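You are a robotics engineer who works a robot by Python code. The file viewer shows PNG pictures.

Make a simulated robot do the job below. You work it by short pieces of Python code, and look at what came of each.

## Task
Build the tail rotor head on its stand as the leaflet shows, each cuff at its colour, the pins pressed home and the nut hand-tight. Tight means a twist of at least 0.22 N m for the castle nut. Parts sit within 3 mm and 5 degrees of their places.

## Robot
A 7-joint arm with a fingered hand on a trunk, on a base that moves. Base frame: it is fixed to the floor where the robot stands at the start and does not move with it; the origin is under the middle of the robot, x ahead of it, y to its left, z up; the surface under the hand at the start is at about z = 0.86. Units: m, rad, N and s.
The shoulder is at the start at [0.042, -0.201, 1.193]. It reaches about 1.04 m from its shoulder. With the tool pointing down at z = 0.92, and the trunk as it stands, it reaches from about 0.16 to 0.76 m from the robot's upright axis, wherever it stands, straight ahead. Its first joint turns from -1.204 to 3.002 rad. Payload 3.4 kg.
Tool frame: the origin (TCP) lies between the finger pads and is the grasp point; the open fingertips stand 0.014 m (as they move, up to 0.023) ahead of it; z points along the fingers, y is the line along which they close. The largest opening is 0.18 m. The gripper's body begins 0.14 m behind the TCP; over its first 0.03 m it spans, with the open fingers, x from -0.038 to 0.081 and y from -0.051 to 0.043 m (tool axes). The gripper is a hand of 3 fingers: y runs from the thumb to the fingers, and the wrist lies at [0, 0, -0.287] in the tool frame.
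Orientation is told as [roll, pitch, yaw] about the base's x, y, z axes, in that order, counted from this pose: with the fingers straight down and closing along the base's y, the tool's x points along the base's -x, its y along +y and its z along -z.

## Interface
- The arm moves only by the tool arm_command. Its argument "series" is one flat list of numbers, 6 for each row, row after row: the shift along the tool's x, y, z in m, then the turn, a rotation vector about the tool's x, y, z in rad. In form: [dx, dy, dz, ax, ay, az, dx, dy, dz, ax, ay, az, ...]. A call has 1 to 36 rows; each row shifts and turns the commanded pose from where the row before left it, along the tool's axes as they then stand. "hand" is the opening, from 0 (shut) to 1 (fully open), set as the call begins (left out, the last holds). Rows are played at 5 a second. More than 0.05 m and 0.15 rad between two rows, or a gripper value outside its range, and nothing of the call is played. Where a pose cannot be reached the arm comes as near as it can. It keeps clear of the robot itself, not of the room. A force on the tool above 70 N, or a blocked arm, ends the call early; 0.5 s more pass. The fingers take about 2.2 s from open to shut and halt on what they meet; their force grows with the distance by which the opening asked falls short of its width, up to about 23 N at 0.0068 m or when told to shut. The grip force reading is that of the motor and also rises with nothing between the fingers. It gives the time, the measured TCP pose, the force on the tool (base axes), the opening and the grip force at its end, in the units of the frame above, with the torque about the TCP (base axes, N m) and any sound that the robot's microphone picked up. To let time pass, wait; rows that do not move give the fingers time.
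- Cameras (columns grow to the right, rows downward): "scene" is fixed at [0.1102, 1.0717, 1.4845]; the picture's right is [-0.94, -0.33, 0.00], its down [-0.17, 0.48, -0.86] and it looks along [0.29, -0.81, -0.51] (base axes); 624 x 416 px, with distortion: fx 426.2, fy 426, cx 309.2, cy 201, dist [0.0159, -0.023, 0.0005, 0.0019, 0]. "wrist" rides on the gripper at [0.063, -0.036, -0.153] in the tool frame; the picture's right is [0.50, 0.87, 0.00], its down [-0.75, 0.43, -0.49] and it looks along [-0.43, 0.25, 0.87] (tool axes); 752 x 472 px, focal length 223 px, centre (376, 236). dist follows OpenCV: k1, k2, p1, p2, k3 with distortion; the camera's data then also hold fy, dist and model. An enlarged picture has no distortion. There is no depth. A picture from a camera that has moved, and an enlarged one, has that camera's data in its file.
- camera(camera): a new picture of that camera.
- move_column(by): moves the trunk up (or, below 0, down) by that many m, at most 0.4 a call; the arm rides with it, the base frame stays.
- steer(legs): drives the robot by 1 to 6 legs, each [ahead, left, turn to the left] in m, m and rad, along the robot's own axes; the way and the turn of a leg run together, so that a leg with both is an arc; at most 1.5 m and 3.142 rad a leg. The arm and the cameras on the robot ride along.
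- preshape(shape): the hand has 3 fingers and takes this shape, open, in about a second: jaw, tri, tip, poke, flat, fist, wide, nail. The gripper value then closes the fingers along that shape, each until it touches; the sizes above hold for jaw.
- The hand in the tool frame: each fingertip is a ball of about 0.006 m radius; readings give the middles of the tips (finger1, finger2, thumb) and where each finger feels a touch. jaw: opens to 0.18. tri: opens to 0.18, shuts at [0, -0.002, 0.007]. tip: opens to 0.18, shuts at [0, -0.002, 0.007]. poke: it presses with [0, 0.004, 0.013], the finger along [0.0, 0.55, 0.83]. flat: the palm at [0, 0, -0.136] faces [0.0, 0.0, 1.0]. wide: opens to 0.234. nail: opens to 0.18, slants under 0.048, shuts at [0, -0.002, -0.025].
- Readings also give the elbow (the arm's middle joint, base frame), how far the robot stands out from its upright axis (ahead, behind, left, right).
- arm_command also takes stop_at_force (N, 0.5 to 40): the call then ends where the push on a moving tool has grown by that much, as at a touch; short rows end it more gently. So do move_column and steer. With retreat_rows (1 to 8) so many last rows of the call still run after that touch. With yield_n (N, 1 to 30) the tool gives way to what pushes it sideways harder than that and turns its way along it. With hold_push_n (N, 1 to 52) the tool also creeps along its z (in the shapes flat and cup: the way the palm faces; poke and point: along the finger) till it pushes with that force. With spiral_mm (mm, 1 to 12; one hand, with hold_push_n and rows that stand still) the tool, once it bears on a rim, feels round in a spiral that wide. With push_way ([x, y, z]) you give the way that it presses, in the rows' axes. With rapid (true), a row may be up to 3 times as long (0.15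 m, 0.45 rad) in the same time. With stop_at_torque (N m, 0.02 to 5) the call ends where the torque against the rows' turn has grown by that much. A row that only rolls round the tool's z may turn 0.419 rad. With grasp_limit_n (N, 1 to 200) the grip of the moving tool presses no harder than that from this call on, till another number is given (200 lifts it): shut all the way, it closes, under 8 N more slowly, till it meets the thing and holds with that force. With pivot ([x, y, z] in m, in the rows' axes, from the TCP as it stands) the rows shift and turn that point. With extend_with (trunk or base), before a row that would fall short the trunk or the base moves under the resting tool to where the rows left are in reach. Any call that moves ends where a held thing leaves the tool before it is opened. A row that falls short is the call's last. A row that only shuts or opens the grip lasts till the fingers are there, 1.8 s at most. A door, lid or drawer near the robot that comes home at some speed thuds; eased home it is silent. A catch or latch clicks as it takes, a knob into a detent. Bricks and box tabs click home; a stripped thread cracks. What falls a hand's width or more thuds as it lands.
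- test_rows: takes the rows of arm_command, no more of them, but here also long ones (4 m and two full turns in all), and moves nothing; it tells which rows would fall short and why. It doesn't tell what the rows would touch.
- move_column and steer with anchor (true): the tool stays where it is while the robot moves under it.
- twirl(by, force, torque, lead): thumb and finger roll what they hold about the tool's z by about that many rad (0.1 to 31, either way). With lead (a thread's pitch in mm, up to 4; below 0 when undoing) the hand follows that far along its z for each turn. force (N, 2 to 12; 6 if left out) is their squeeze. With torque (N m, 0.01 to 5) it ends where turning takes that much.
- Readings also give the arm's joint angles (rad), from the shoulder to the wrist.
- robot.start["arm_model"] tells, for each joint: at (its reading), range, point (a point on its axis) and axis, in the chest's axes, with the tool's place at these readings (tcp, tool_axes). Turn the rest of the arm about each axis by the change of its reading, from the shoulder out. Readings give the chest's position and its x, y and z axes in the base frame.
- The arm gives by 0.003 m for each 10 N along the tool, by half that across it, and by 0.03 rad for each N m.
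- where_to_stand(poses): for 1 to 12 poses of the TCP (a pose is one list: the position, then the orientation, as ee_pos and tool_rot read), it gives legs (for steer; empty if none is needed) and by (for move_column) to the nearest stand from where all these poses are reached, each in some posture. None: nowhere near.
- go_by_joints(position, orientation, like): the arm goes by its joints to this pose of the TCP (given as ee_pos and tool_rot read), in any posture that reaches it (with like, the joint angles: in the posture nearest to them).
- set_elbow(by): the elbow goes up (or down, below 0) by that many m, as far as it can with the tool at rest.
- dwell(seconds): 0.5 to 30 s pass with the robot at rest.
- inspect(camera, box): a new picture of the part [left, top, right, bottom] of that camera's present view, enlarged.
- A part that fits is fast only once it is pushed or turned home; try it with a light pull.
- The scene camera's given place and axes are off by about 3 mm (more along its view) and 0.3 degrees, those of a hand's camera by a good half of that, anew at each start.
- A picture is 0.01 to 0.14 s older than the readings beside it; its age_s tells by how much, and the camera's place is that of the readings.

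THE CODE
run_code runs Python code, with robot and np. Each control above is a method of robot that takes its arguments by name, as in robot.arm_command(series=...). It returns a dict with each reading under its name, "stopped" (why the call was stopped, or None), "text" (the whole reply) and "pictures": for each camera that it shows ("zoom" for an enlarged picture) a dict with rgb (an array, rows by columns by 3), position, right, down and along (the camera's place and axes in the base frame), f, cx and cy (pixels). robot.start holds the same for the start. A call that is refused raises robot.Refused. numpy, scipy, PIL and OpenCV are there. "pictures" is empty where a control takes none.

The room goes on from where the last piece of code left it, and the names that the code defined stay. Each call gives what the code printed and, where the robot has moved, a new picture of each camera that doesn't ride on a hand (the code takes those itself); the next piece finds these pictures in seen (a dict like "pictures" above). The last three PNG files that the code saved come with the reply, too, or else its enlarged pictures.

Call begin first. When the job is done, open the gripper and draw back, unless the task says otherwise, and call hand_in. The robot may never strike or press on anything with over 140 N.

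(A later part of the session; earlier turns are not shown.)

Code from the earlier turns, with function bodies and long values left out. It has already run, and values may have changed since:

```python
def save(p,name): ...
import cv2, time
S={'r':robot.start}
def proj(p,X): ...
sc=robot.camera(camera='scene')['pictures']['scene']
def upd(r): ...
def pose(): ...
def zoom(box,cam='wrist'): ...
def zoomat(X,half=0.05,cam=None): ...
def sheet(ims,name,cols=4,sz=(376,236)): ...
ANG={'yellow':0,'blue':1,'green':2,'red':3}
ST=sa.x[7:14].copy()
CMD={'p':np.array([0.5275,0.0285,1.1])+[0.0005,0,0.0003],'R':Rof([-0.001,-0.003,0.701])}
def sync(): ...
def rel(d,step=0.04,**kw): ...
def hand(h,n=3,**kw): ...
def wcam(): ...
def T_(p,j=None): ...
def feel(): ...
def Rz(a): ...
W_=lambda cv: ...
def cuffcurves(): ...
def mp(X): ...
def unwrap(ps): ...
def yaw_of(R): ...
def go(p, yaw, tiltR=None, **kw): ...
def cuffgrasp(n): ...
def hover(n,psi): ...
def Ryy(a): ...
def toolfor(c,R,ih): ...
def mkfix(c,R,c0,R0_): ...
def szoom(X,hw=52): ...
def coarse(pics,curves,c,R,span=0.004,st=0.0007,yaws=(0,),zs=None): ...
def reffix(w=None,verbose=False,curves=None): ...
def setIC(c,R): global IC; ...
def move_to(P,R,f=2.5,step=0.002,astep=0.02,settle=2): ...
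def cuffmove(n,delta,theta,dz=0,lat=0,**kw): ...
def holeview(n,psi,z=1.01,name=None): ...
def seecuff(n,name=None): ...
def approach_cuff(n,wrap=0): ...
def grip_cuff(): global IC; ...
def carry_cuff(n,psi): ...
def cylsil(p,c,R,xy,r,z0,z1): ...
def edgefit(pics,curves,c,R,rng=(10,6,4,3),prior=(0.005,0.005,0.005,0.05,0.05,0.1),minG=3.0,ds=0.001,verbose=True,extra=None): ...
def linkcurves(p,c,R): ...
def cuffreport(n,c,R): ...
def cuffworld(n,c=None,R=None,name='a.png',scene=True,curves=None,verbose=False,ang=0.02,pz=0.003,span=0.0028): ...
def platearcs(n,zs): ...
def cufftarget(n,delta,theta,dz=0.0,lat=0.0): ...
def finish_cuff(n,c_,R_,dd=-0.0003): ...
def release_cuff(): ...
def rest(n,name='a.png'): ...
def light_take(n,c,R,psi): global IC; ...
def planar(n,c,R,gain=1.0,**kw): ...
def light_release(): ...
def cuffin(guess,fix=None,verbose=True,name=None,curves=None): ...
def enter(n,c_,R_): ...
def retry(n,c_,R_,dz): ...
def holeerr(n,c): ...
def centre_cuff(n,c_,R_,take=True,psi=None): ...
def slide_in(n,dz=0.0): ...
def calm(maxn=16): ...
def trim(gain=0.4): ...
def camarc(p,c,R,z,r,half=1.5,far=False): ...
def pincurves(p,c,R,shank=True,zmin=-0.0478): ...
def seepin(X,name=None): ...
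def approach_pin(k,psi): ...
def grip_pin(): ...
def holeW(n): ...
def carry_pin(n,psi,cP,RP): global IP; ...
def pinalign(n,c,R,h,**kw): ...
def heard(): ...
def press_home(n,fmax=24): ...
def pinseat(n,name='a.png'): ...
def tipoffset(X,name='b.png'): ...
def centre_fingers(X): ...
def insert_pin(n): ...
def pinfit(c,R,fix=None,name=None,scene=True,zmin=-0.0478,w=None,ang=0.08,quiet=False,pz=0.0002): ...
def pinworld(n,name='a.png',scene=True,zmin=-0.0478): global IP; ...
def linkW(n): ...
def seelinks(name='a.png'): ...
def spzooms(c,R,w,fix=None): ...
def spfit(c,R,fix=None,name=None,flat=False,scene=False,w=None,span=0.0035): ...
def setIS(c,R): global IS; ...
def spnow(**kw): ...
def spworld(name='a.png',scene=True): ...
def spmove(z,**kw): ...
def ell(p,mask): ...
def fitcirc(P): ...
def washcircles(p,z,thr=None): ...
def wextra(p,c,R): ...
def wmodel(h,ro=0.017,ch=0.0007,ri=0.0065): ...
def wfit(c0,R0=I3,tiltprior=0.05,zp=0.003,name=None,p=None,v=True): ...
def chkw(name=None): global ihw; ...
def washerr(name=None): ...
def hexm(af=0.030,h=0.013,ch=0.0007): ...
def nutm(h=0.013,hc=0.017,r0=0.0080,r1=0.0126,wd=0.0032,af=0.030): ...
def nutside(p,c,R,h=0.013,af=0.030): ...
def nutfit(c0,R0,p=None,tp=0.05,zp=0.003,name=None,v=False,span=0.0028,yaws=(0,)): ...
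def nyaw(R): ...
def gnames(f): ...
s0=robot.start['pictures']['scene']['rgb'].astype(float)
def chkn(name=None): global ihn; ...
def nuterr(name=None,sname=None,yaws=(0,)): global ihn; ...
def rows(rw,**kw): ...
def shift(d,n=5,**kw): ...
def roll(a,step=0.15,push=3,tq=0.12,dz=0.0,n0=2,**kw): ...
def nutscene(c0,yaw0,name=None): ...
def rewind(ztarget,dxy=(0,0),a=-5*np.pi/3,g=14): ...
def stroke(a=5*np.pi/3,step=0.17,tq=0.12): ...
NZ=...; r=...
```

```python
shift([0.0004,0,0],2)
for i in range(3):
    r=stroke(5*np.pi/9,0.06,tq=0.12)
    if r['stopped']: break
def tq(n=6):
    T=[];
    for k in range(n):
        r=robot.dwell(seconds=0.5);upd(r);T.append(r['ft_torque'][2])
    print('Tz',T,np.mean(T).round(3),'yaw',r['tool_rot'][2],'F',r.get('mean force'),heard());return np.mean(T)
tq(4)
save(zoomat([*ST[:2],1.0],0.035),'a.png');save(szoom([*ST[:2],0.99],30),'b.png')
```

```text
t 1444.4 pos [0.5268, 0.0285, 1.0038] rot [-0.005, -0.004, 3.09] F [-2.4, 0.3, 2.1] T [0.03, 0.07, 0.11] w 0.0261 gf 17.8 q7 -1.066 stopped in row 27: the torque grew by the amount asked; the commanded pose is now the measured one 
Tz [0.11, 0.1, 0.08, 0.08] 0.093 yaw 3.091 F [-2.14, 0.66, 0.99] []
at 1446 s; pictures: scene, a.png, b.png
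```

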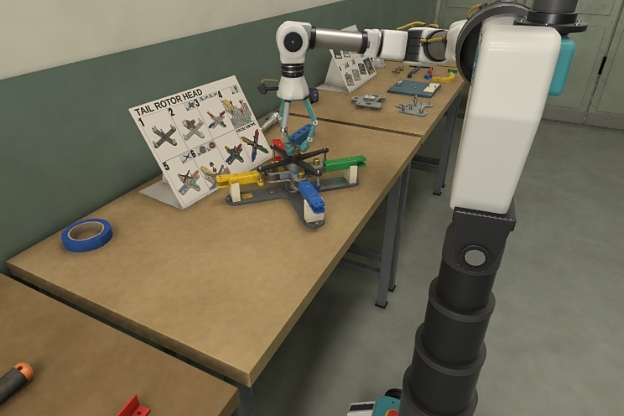

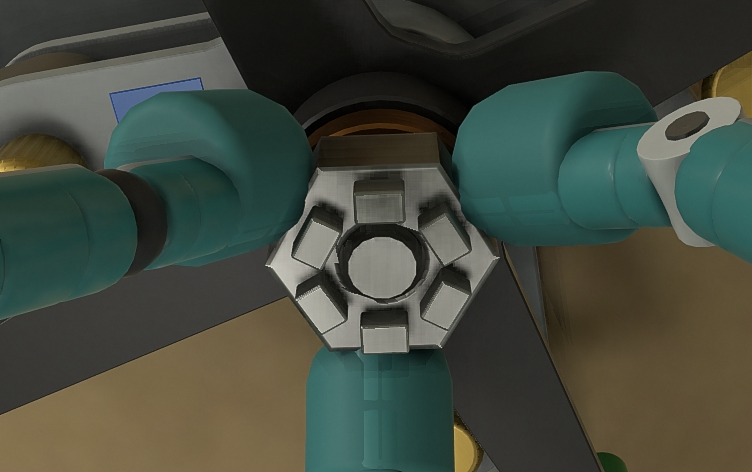

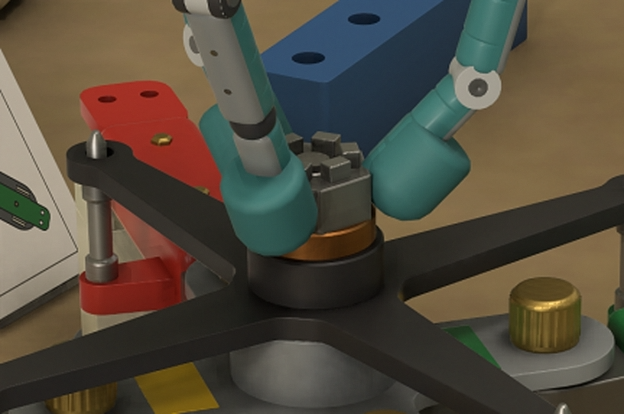

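```python
rows([[0]*6]*5,hand=0.26);tq(6)
P,Rr=pose();shift([0,0.0002,1.0066-P[2]],2)
rows([[0]*6]*12,hand=0,grasp_limit_n=22);feel()
def nutang():
    P,Rr=pose();p=T_(zoomat([*ST[:2],1.003],0.035))
    c,R,_=nutfit(np.array([*ST[:2],0.9915]),Rz(S['r']['tool_rot'][2]),p=p,tp=0.005,yaws=np.radians(np.arange(-24,25,4)),name='a.png')
    a=nyaw(R);print('nut angle',round(a,1),'hand',round(np.degrees(S['r']['tool_rot'][2]),1));return a
nutang();T=tq(4)
for i in range(4):
    roll(0.06,0.02,push=None,tq=0.15,n0=2);T=tq(4);nutang()
    if T>0.29: break
```

```text
Tz [-0.02, -0.02, 0.01, 0.02, -0.02, 0.02] -0.002 yaw 3.09 F [-0.3, 0.19, 0.18] []
t 1455.7 pos [0.5269 0.0284 1.0079] rot [-0.003, -0.004, 3.09] F [-0.06, 0.69, -0.04] T [-0.02, -0.03, 0.0] w 0.0269 gf 15.3 
   tips [[0.0164, 0.0091, 0.0073], [-0.0164, 0.0096, 0.0072], [0.0, -0.0183, 0.0057]] 
   touch [[0.0136, 0.0075, 0.0071], [-0.0131, 0.0081, 0.0069], [0.0001, -0.0142, 0.0061]] 
nut angle 179.5 hand 177.0
Tz [0.01, 0.0, 0.0, 0.02] 0.008 yaw 3.09 F [-0.25, 0.5, -0.29] []
t 1459.5 pos [0.5264, 0.028, 1.0079] rot [-0.005, -0.004, 3.032] F [0.04, 1.13, 0.04] T [0.04, -0.07, 0.07] w 0.0264 gf 22.3 q7 -1.007  
Tz [0.13, 0.13, 0.14, 0.12] 0.13 yaw 3.035 F [0.42, 1.74, 0.14] []
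nut angle 178.9 hand 173.9
t 1462.7 pos [0.5264, 0.0278, 1.0078] rot [-0.007, -0.003, 2.975] F [0.2, 2.6, 0.25] T [0.03, -0.03, 0.17] w 0.0272 gf 21.6 q7 -0.949  
Tz [0.16, 0.11, 0.19, 0.19] 0.162 yaw 2.973 F [-0.09, 2.6, 0.21] []
nut angle 174.7 hand 170.3
t 1465.8 pos [0.5264, 0.0277, 1.0078] rot [-0.008, -0.003, 2.908] F [-0.14, 2.83, 0.0] T [0.06, 0.0, 0.17] w 0.0272 gf 22.2 q7 -0.885  
Tz [0.17, 0.15, 0.16, 0.17] 0.162 yaw 2.909 F [-0.12, 3.09, -0.38] []
nut angle 171.1 hand 166.7
t 1469.5 pos [0.5264, 0.0277, 1.0078] rot [-0.008, -0.004, 2.855] F [-0.13, 2.87, 0.47] T [0.02, 0.0, 0.18] w 0.0272 gf 22.0 q7 -0.833  
Tz [0.16, 0.16, 0.16, 0.17] 0.162 yaw 2.855 F [0.22, 2.95, -0.24] []
nut angle 168.1 hand 163.6
at 1471 s; pictures: scene, a.png
```

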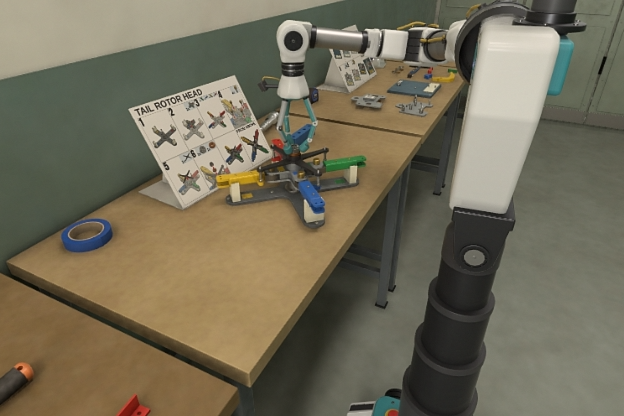

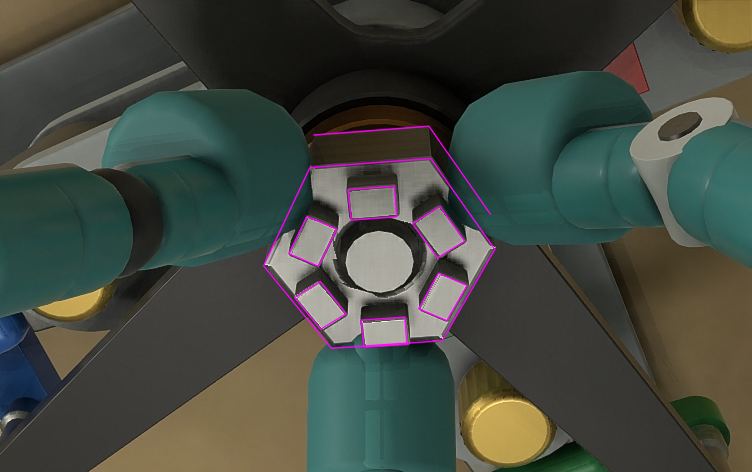

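```python
fix,pics=reffix(None,True)
for i in range(6):
    roll(0.10,0.025,push=None,tq=0.12,n0=2);T=tq(4);nutang()
    if T>0.29: break
fix,pics=reffix(None,True)
```

```text
edgefit n 373 inl 274 med 0.42 dx [ 0.1 -0.2 -0.6 -2.5 -1.7  1. ]
ref shift [-0.6  0.5  0.8] [-2.5 -1.7  1. ]
t 1474.1 pos [0.5263, 0.0279, 1.008] rot [-0.007, -0.003, 2.755] F [0.83, -0.01, -0.2] T [-0.02, -0.04, 0.22] w 0.0263 gf 22.0 q7 -0.728  
Tz [0.21, 0.19, 0.22, 0.24] 0.215 yaw 2.755 F [1.04, -0.94, -2.38] []
nut angle 163.2 hand 157.8
t 1478.0 pos [0.5263, 0.0279, 1.0081] rot [-0.004, -0.009, 2.657] F [1.43, -0.78, -2.0] T [-0.02, -0.01, 0.25] w 0.0265 gf 22.5 q7 -0.632  
Tz [0.28, 0.24, 0.25, 0.29] 0.265 yaw 2.657 F [1.81, -0.27, -2.27] []
nut angle 158.1 hand 152.2
t 1481.8 pos [0.5263, 0.028, 1.0081] rot [-0.002, -0.008, 2.552] F [0.6, -0.41, -2.63] T [-0.02, -0.05, 0.29] w 0.0263 gf 21.7 q7 -0.527  
Tz [0.29, 0.3, 0.31, 0.29] 0.298 yaw 2.553 F [0.83, -0.73, -2.62] []
nut angle 153.0 hand 146.3
edgefit n 532 inl 433 med 0.42 dx [ 0.4  0.1  0.5  0.  -1.  -0.9]
ref shift [ 0.4 -0.6  0.5] [ 0.  -1.  -0.9]
at 1484 s; pictures: scene, a.png
```

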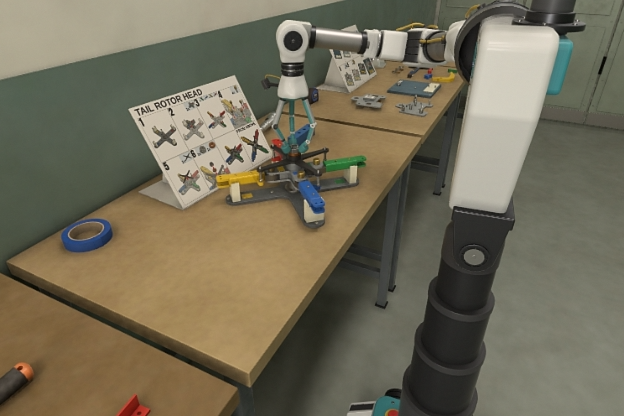

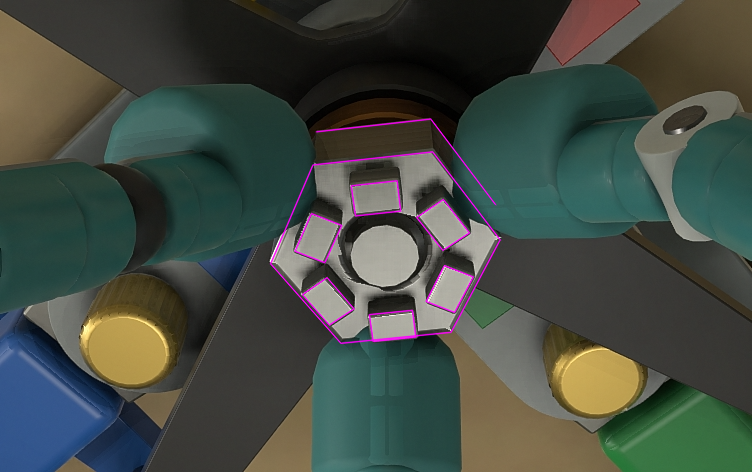

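```python
roll(0.10,0.025,push=None,tq=0.12,n0=2);T=tq(8);a1=nutang()
roll(-0.10,0.025,push=None,tq=None,n0=2);tq(4);nutang()
rows([[0]*6]*6,hand=0.30);feel();tq(4);a2=nutang()
r=robot.dwell(seconds=3);upd(r);nutang()
save(szoom([*ST[:2],0.99],30),'b.png')
```

```text
t 1485.7 pos [0.5262, 0.028, 1.0081] rot [-0.005, -0.006, 2.463] F [0.94, -0.95, -2.56] T [-0.05, -0.06, 0.31] w 0.0263 gf 21.7 q7 -0.436  
Tz [0.4, 0.38, 0.35, 0.38, 0.34, 0.38, 0.38, 0.36] 0.371 yaw 2.463 F [0.98, -1.39, -2.42] []
nut angle 148.5 hand 141.1
t 1491.5 pos [0.5267, 0.0276, 1.0081] rot [-0.004, -0.002, 2.551] F [1.64, -1.57, -2.89] T [0.01, -0.09, 0.22] w 0.0262 gf 22.1 q7 -0.522  
Tz [0.18, 0.17, 0.1, 0.14] 0.148 yaw 2.549 F [1.78, -1.17, -3.2] []
nut angle 148.6 hand 146.0
t 1496.6 pos [0.5277 0.0282 1.0092] rot [-0.004, -0.002, 2.543] F [0.33, -0.17, -0.97] T [0.01, 0.02, 0.0] w 0.0535 gf 0.0 
   tips [[0.0287, 0.017, 0.0065], [-0.0292, 0.0177, 0.0076], [-0.0003, -0.0331, 0.0071]] 
   touch None 
Tz [-0.02, -0.03, -0.01, -0.01] -0.018 yaw 2.543 F [0.08, -0.24, -0.31] []
nut angle 149.1 hand 145.7
nut angle 149.2 hand 145.7
at 1502 s; pictures: scene, a.png, b.png
```

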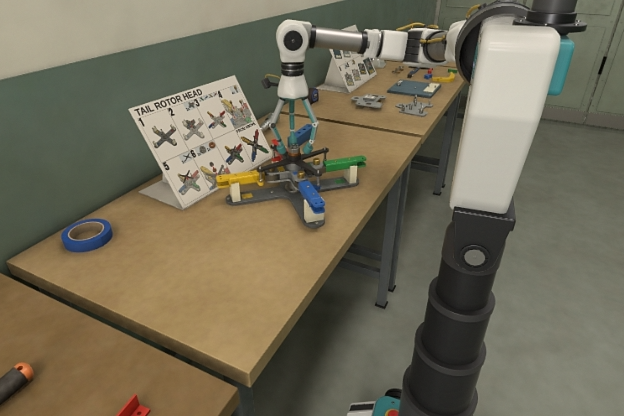

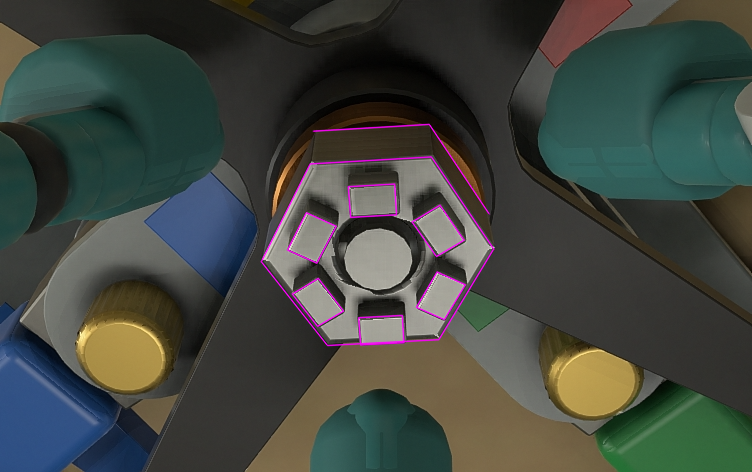

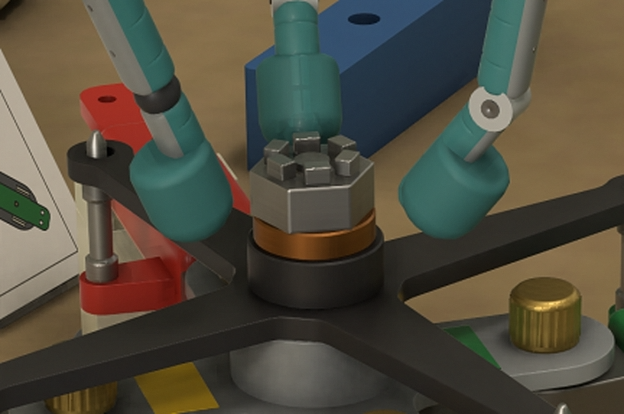

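```python
sync();CMD['yaw']=2.543
rel([0,0,0.06],step=0.008)
go([0.50,0.03,1.12],2.2,step=0.02);hand(0.8,8);calm()
w=wcam();z=zoomat([*ST[:2],0.93],0.2,w);save(z,'a.png')
save(szoom([*ST[:2],0.92],95),'b.png')
u=proj(sc,[0.80,0.02,0.96])[0];print(u)
z=zoom([205,120,285,173],'scene');save(z,'c.png')
for n in ANG:
    try: print(n,pinseat(n))
    except Exception as e: print(n,e)
```

```text
[212.6903 146.7529]
yellow pin top above plate (mm) [-0.3 -0.2 16. ]
yellow None
blue pin top above plate (mm) [ 0.2 -0.1 15.8]
blue None
green pin top above plate (mm) [ 0.1  0.1 15.6]
green None
red pin top above plate (mm) [-0.2 -0.1 15.3]
red None
at 1516 s; pictures: scene, b.png, c.png, a.png
```

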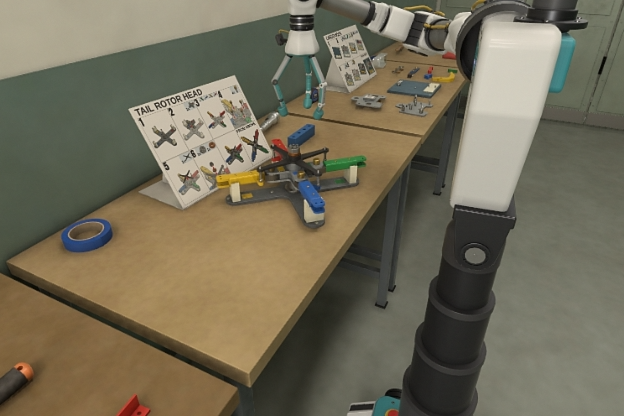

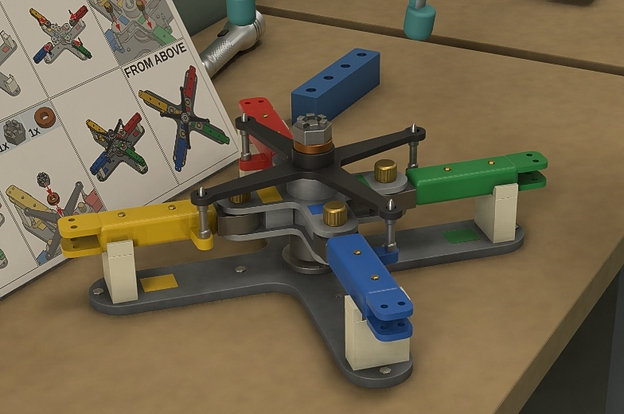

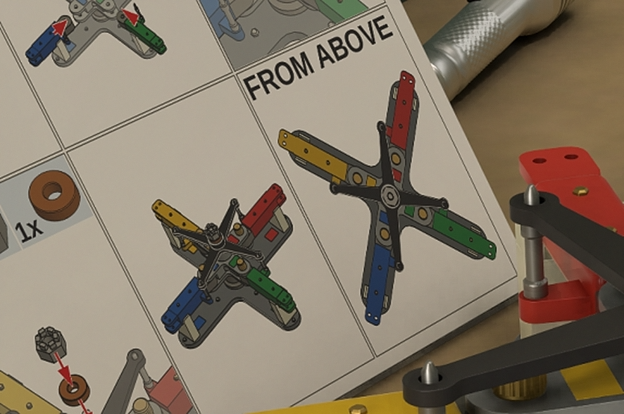

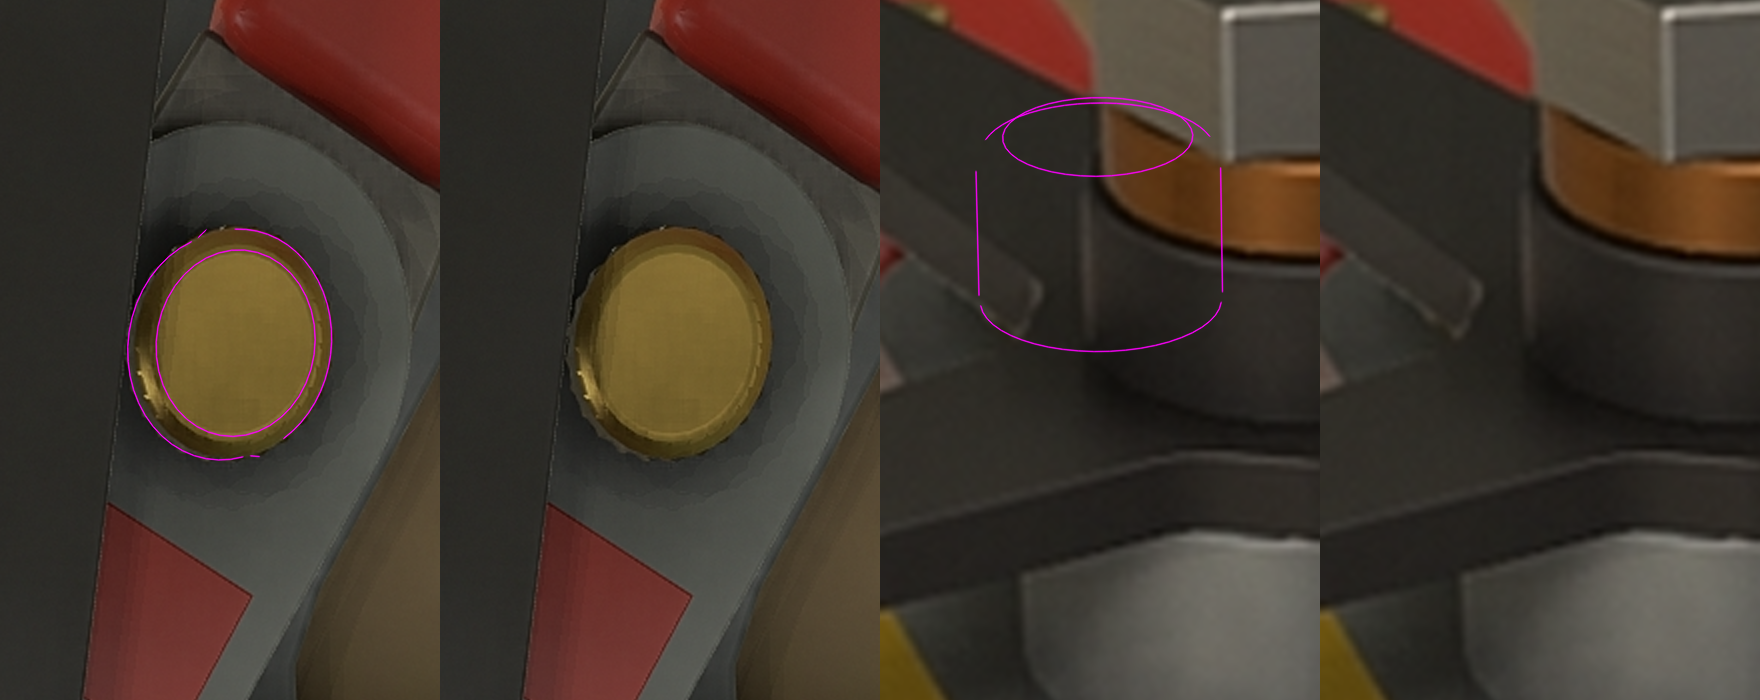

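```python
save(zoomat([*ST[:2],0.93],0.22),'a.png')
go([0.45,0.05,1.18],2.0,step=0.02);hand(1.0,6)
r=robot.dwell(seconds=2);upd(r);feel()
s1_=robot.camera(camera='scene')['pictures']['scene']['rgb'].astype(float)
df=np.clip(np.abs(cv2.GaussianBlur(s0-s1_*s0.mean()/s1_.mean(),(0,0),0.7))*4,0,255).astype(np.uint8)
sheet([s1_.astype(np.uint8),df],'b.png',2,(780,520))
```

```text
t 1523.0 pos [0.4503 0.0494 1.1794] rot [0.002, 0.0, 2.007] F [0.03, 0.19, 0.08] T [-0.06, -0.03, 0.02] w 0.1796 gf 0.0 
   tips [[0.0836, 0.0483, 0.0065], [-0.083, 0.0481, 0.0067], [-0.0008, -0.0969, 0.0078]] 
   touch None
at 1523 s; pictures: scene, a.png, b.png
```

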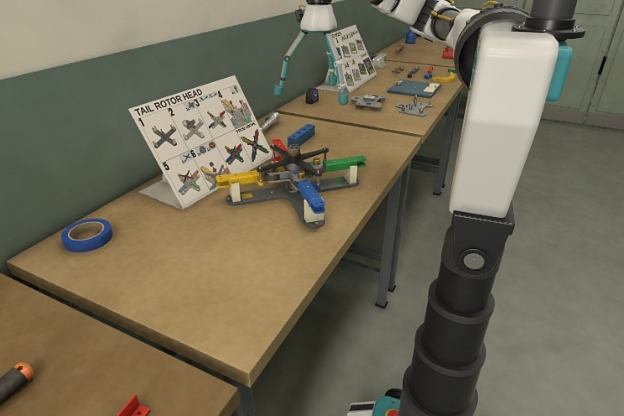

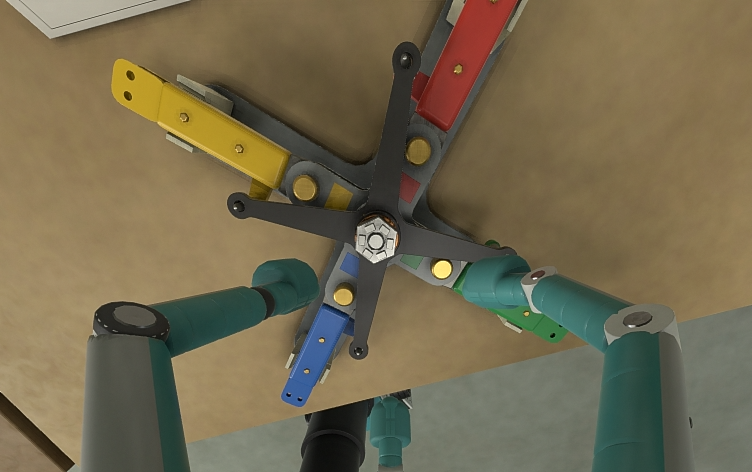

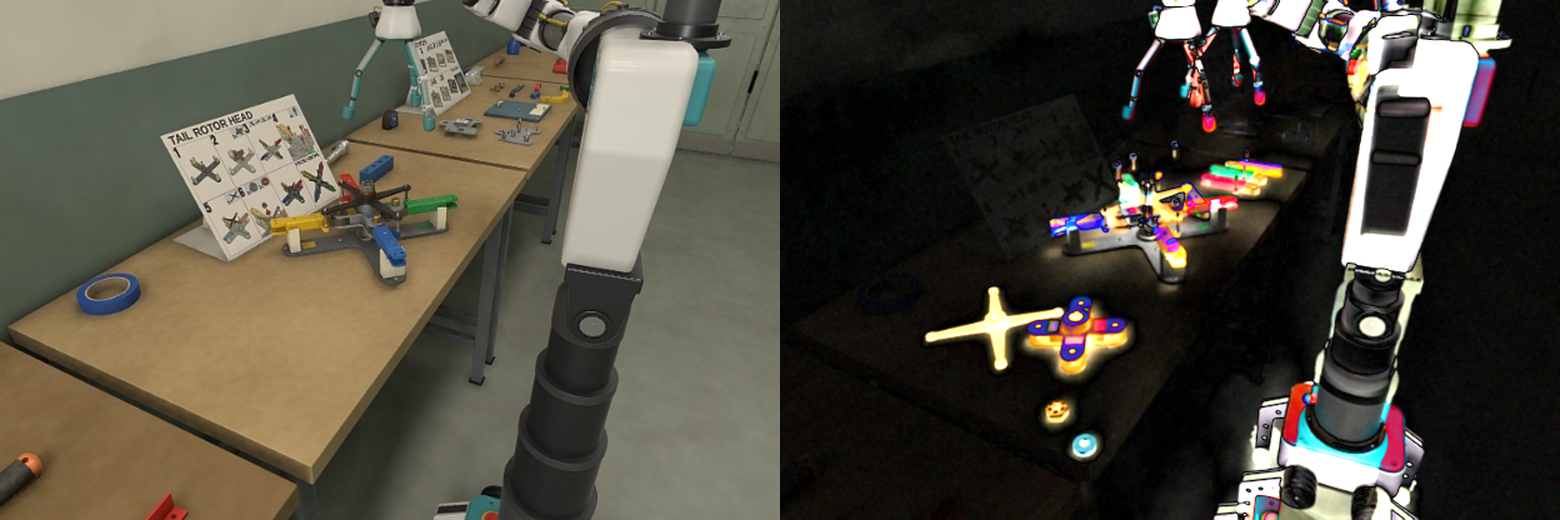

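Request:
hand_in()

```text
Handed in.
```

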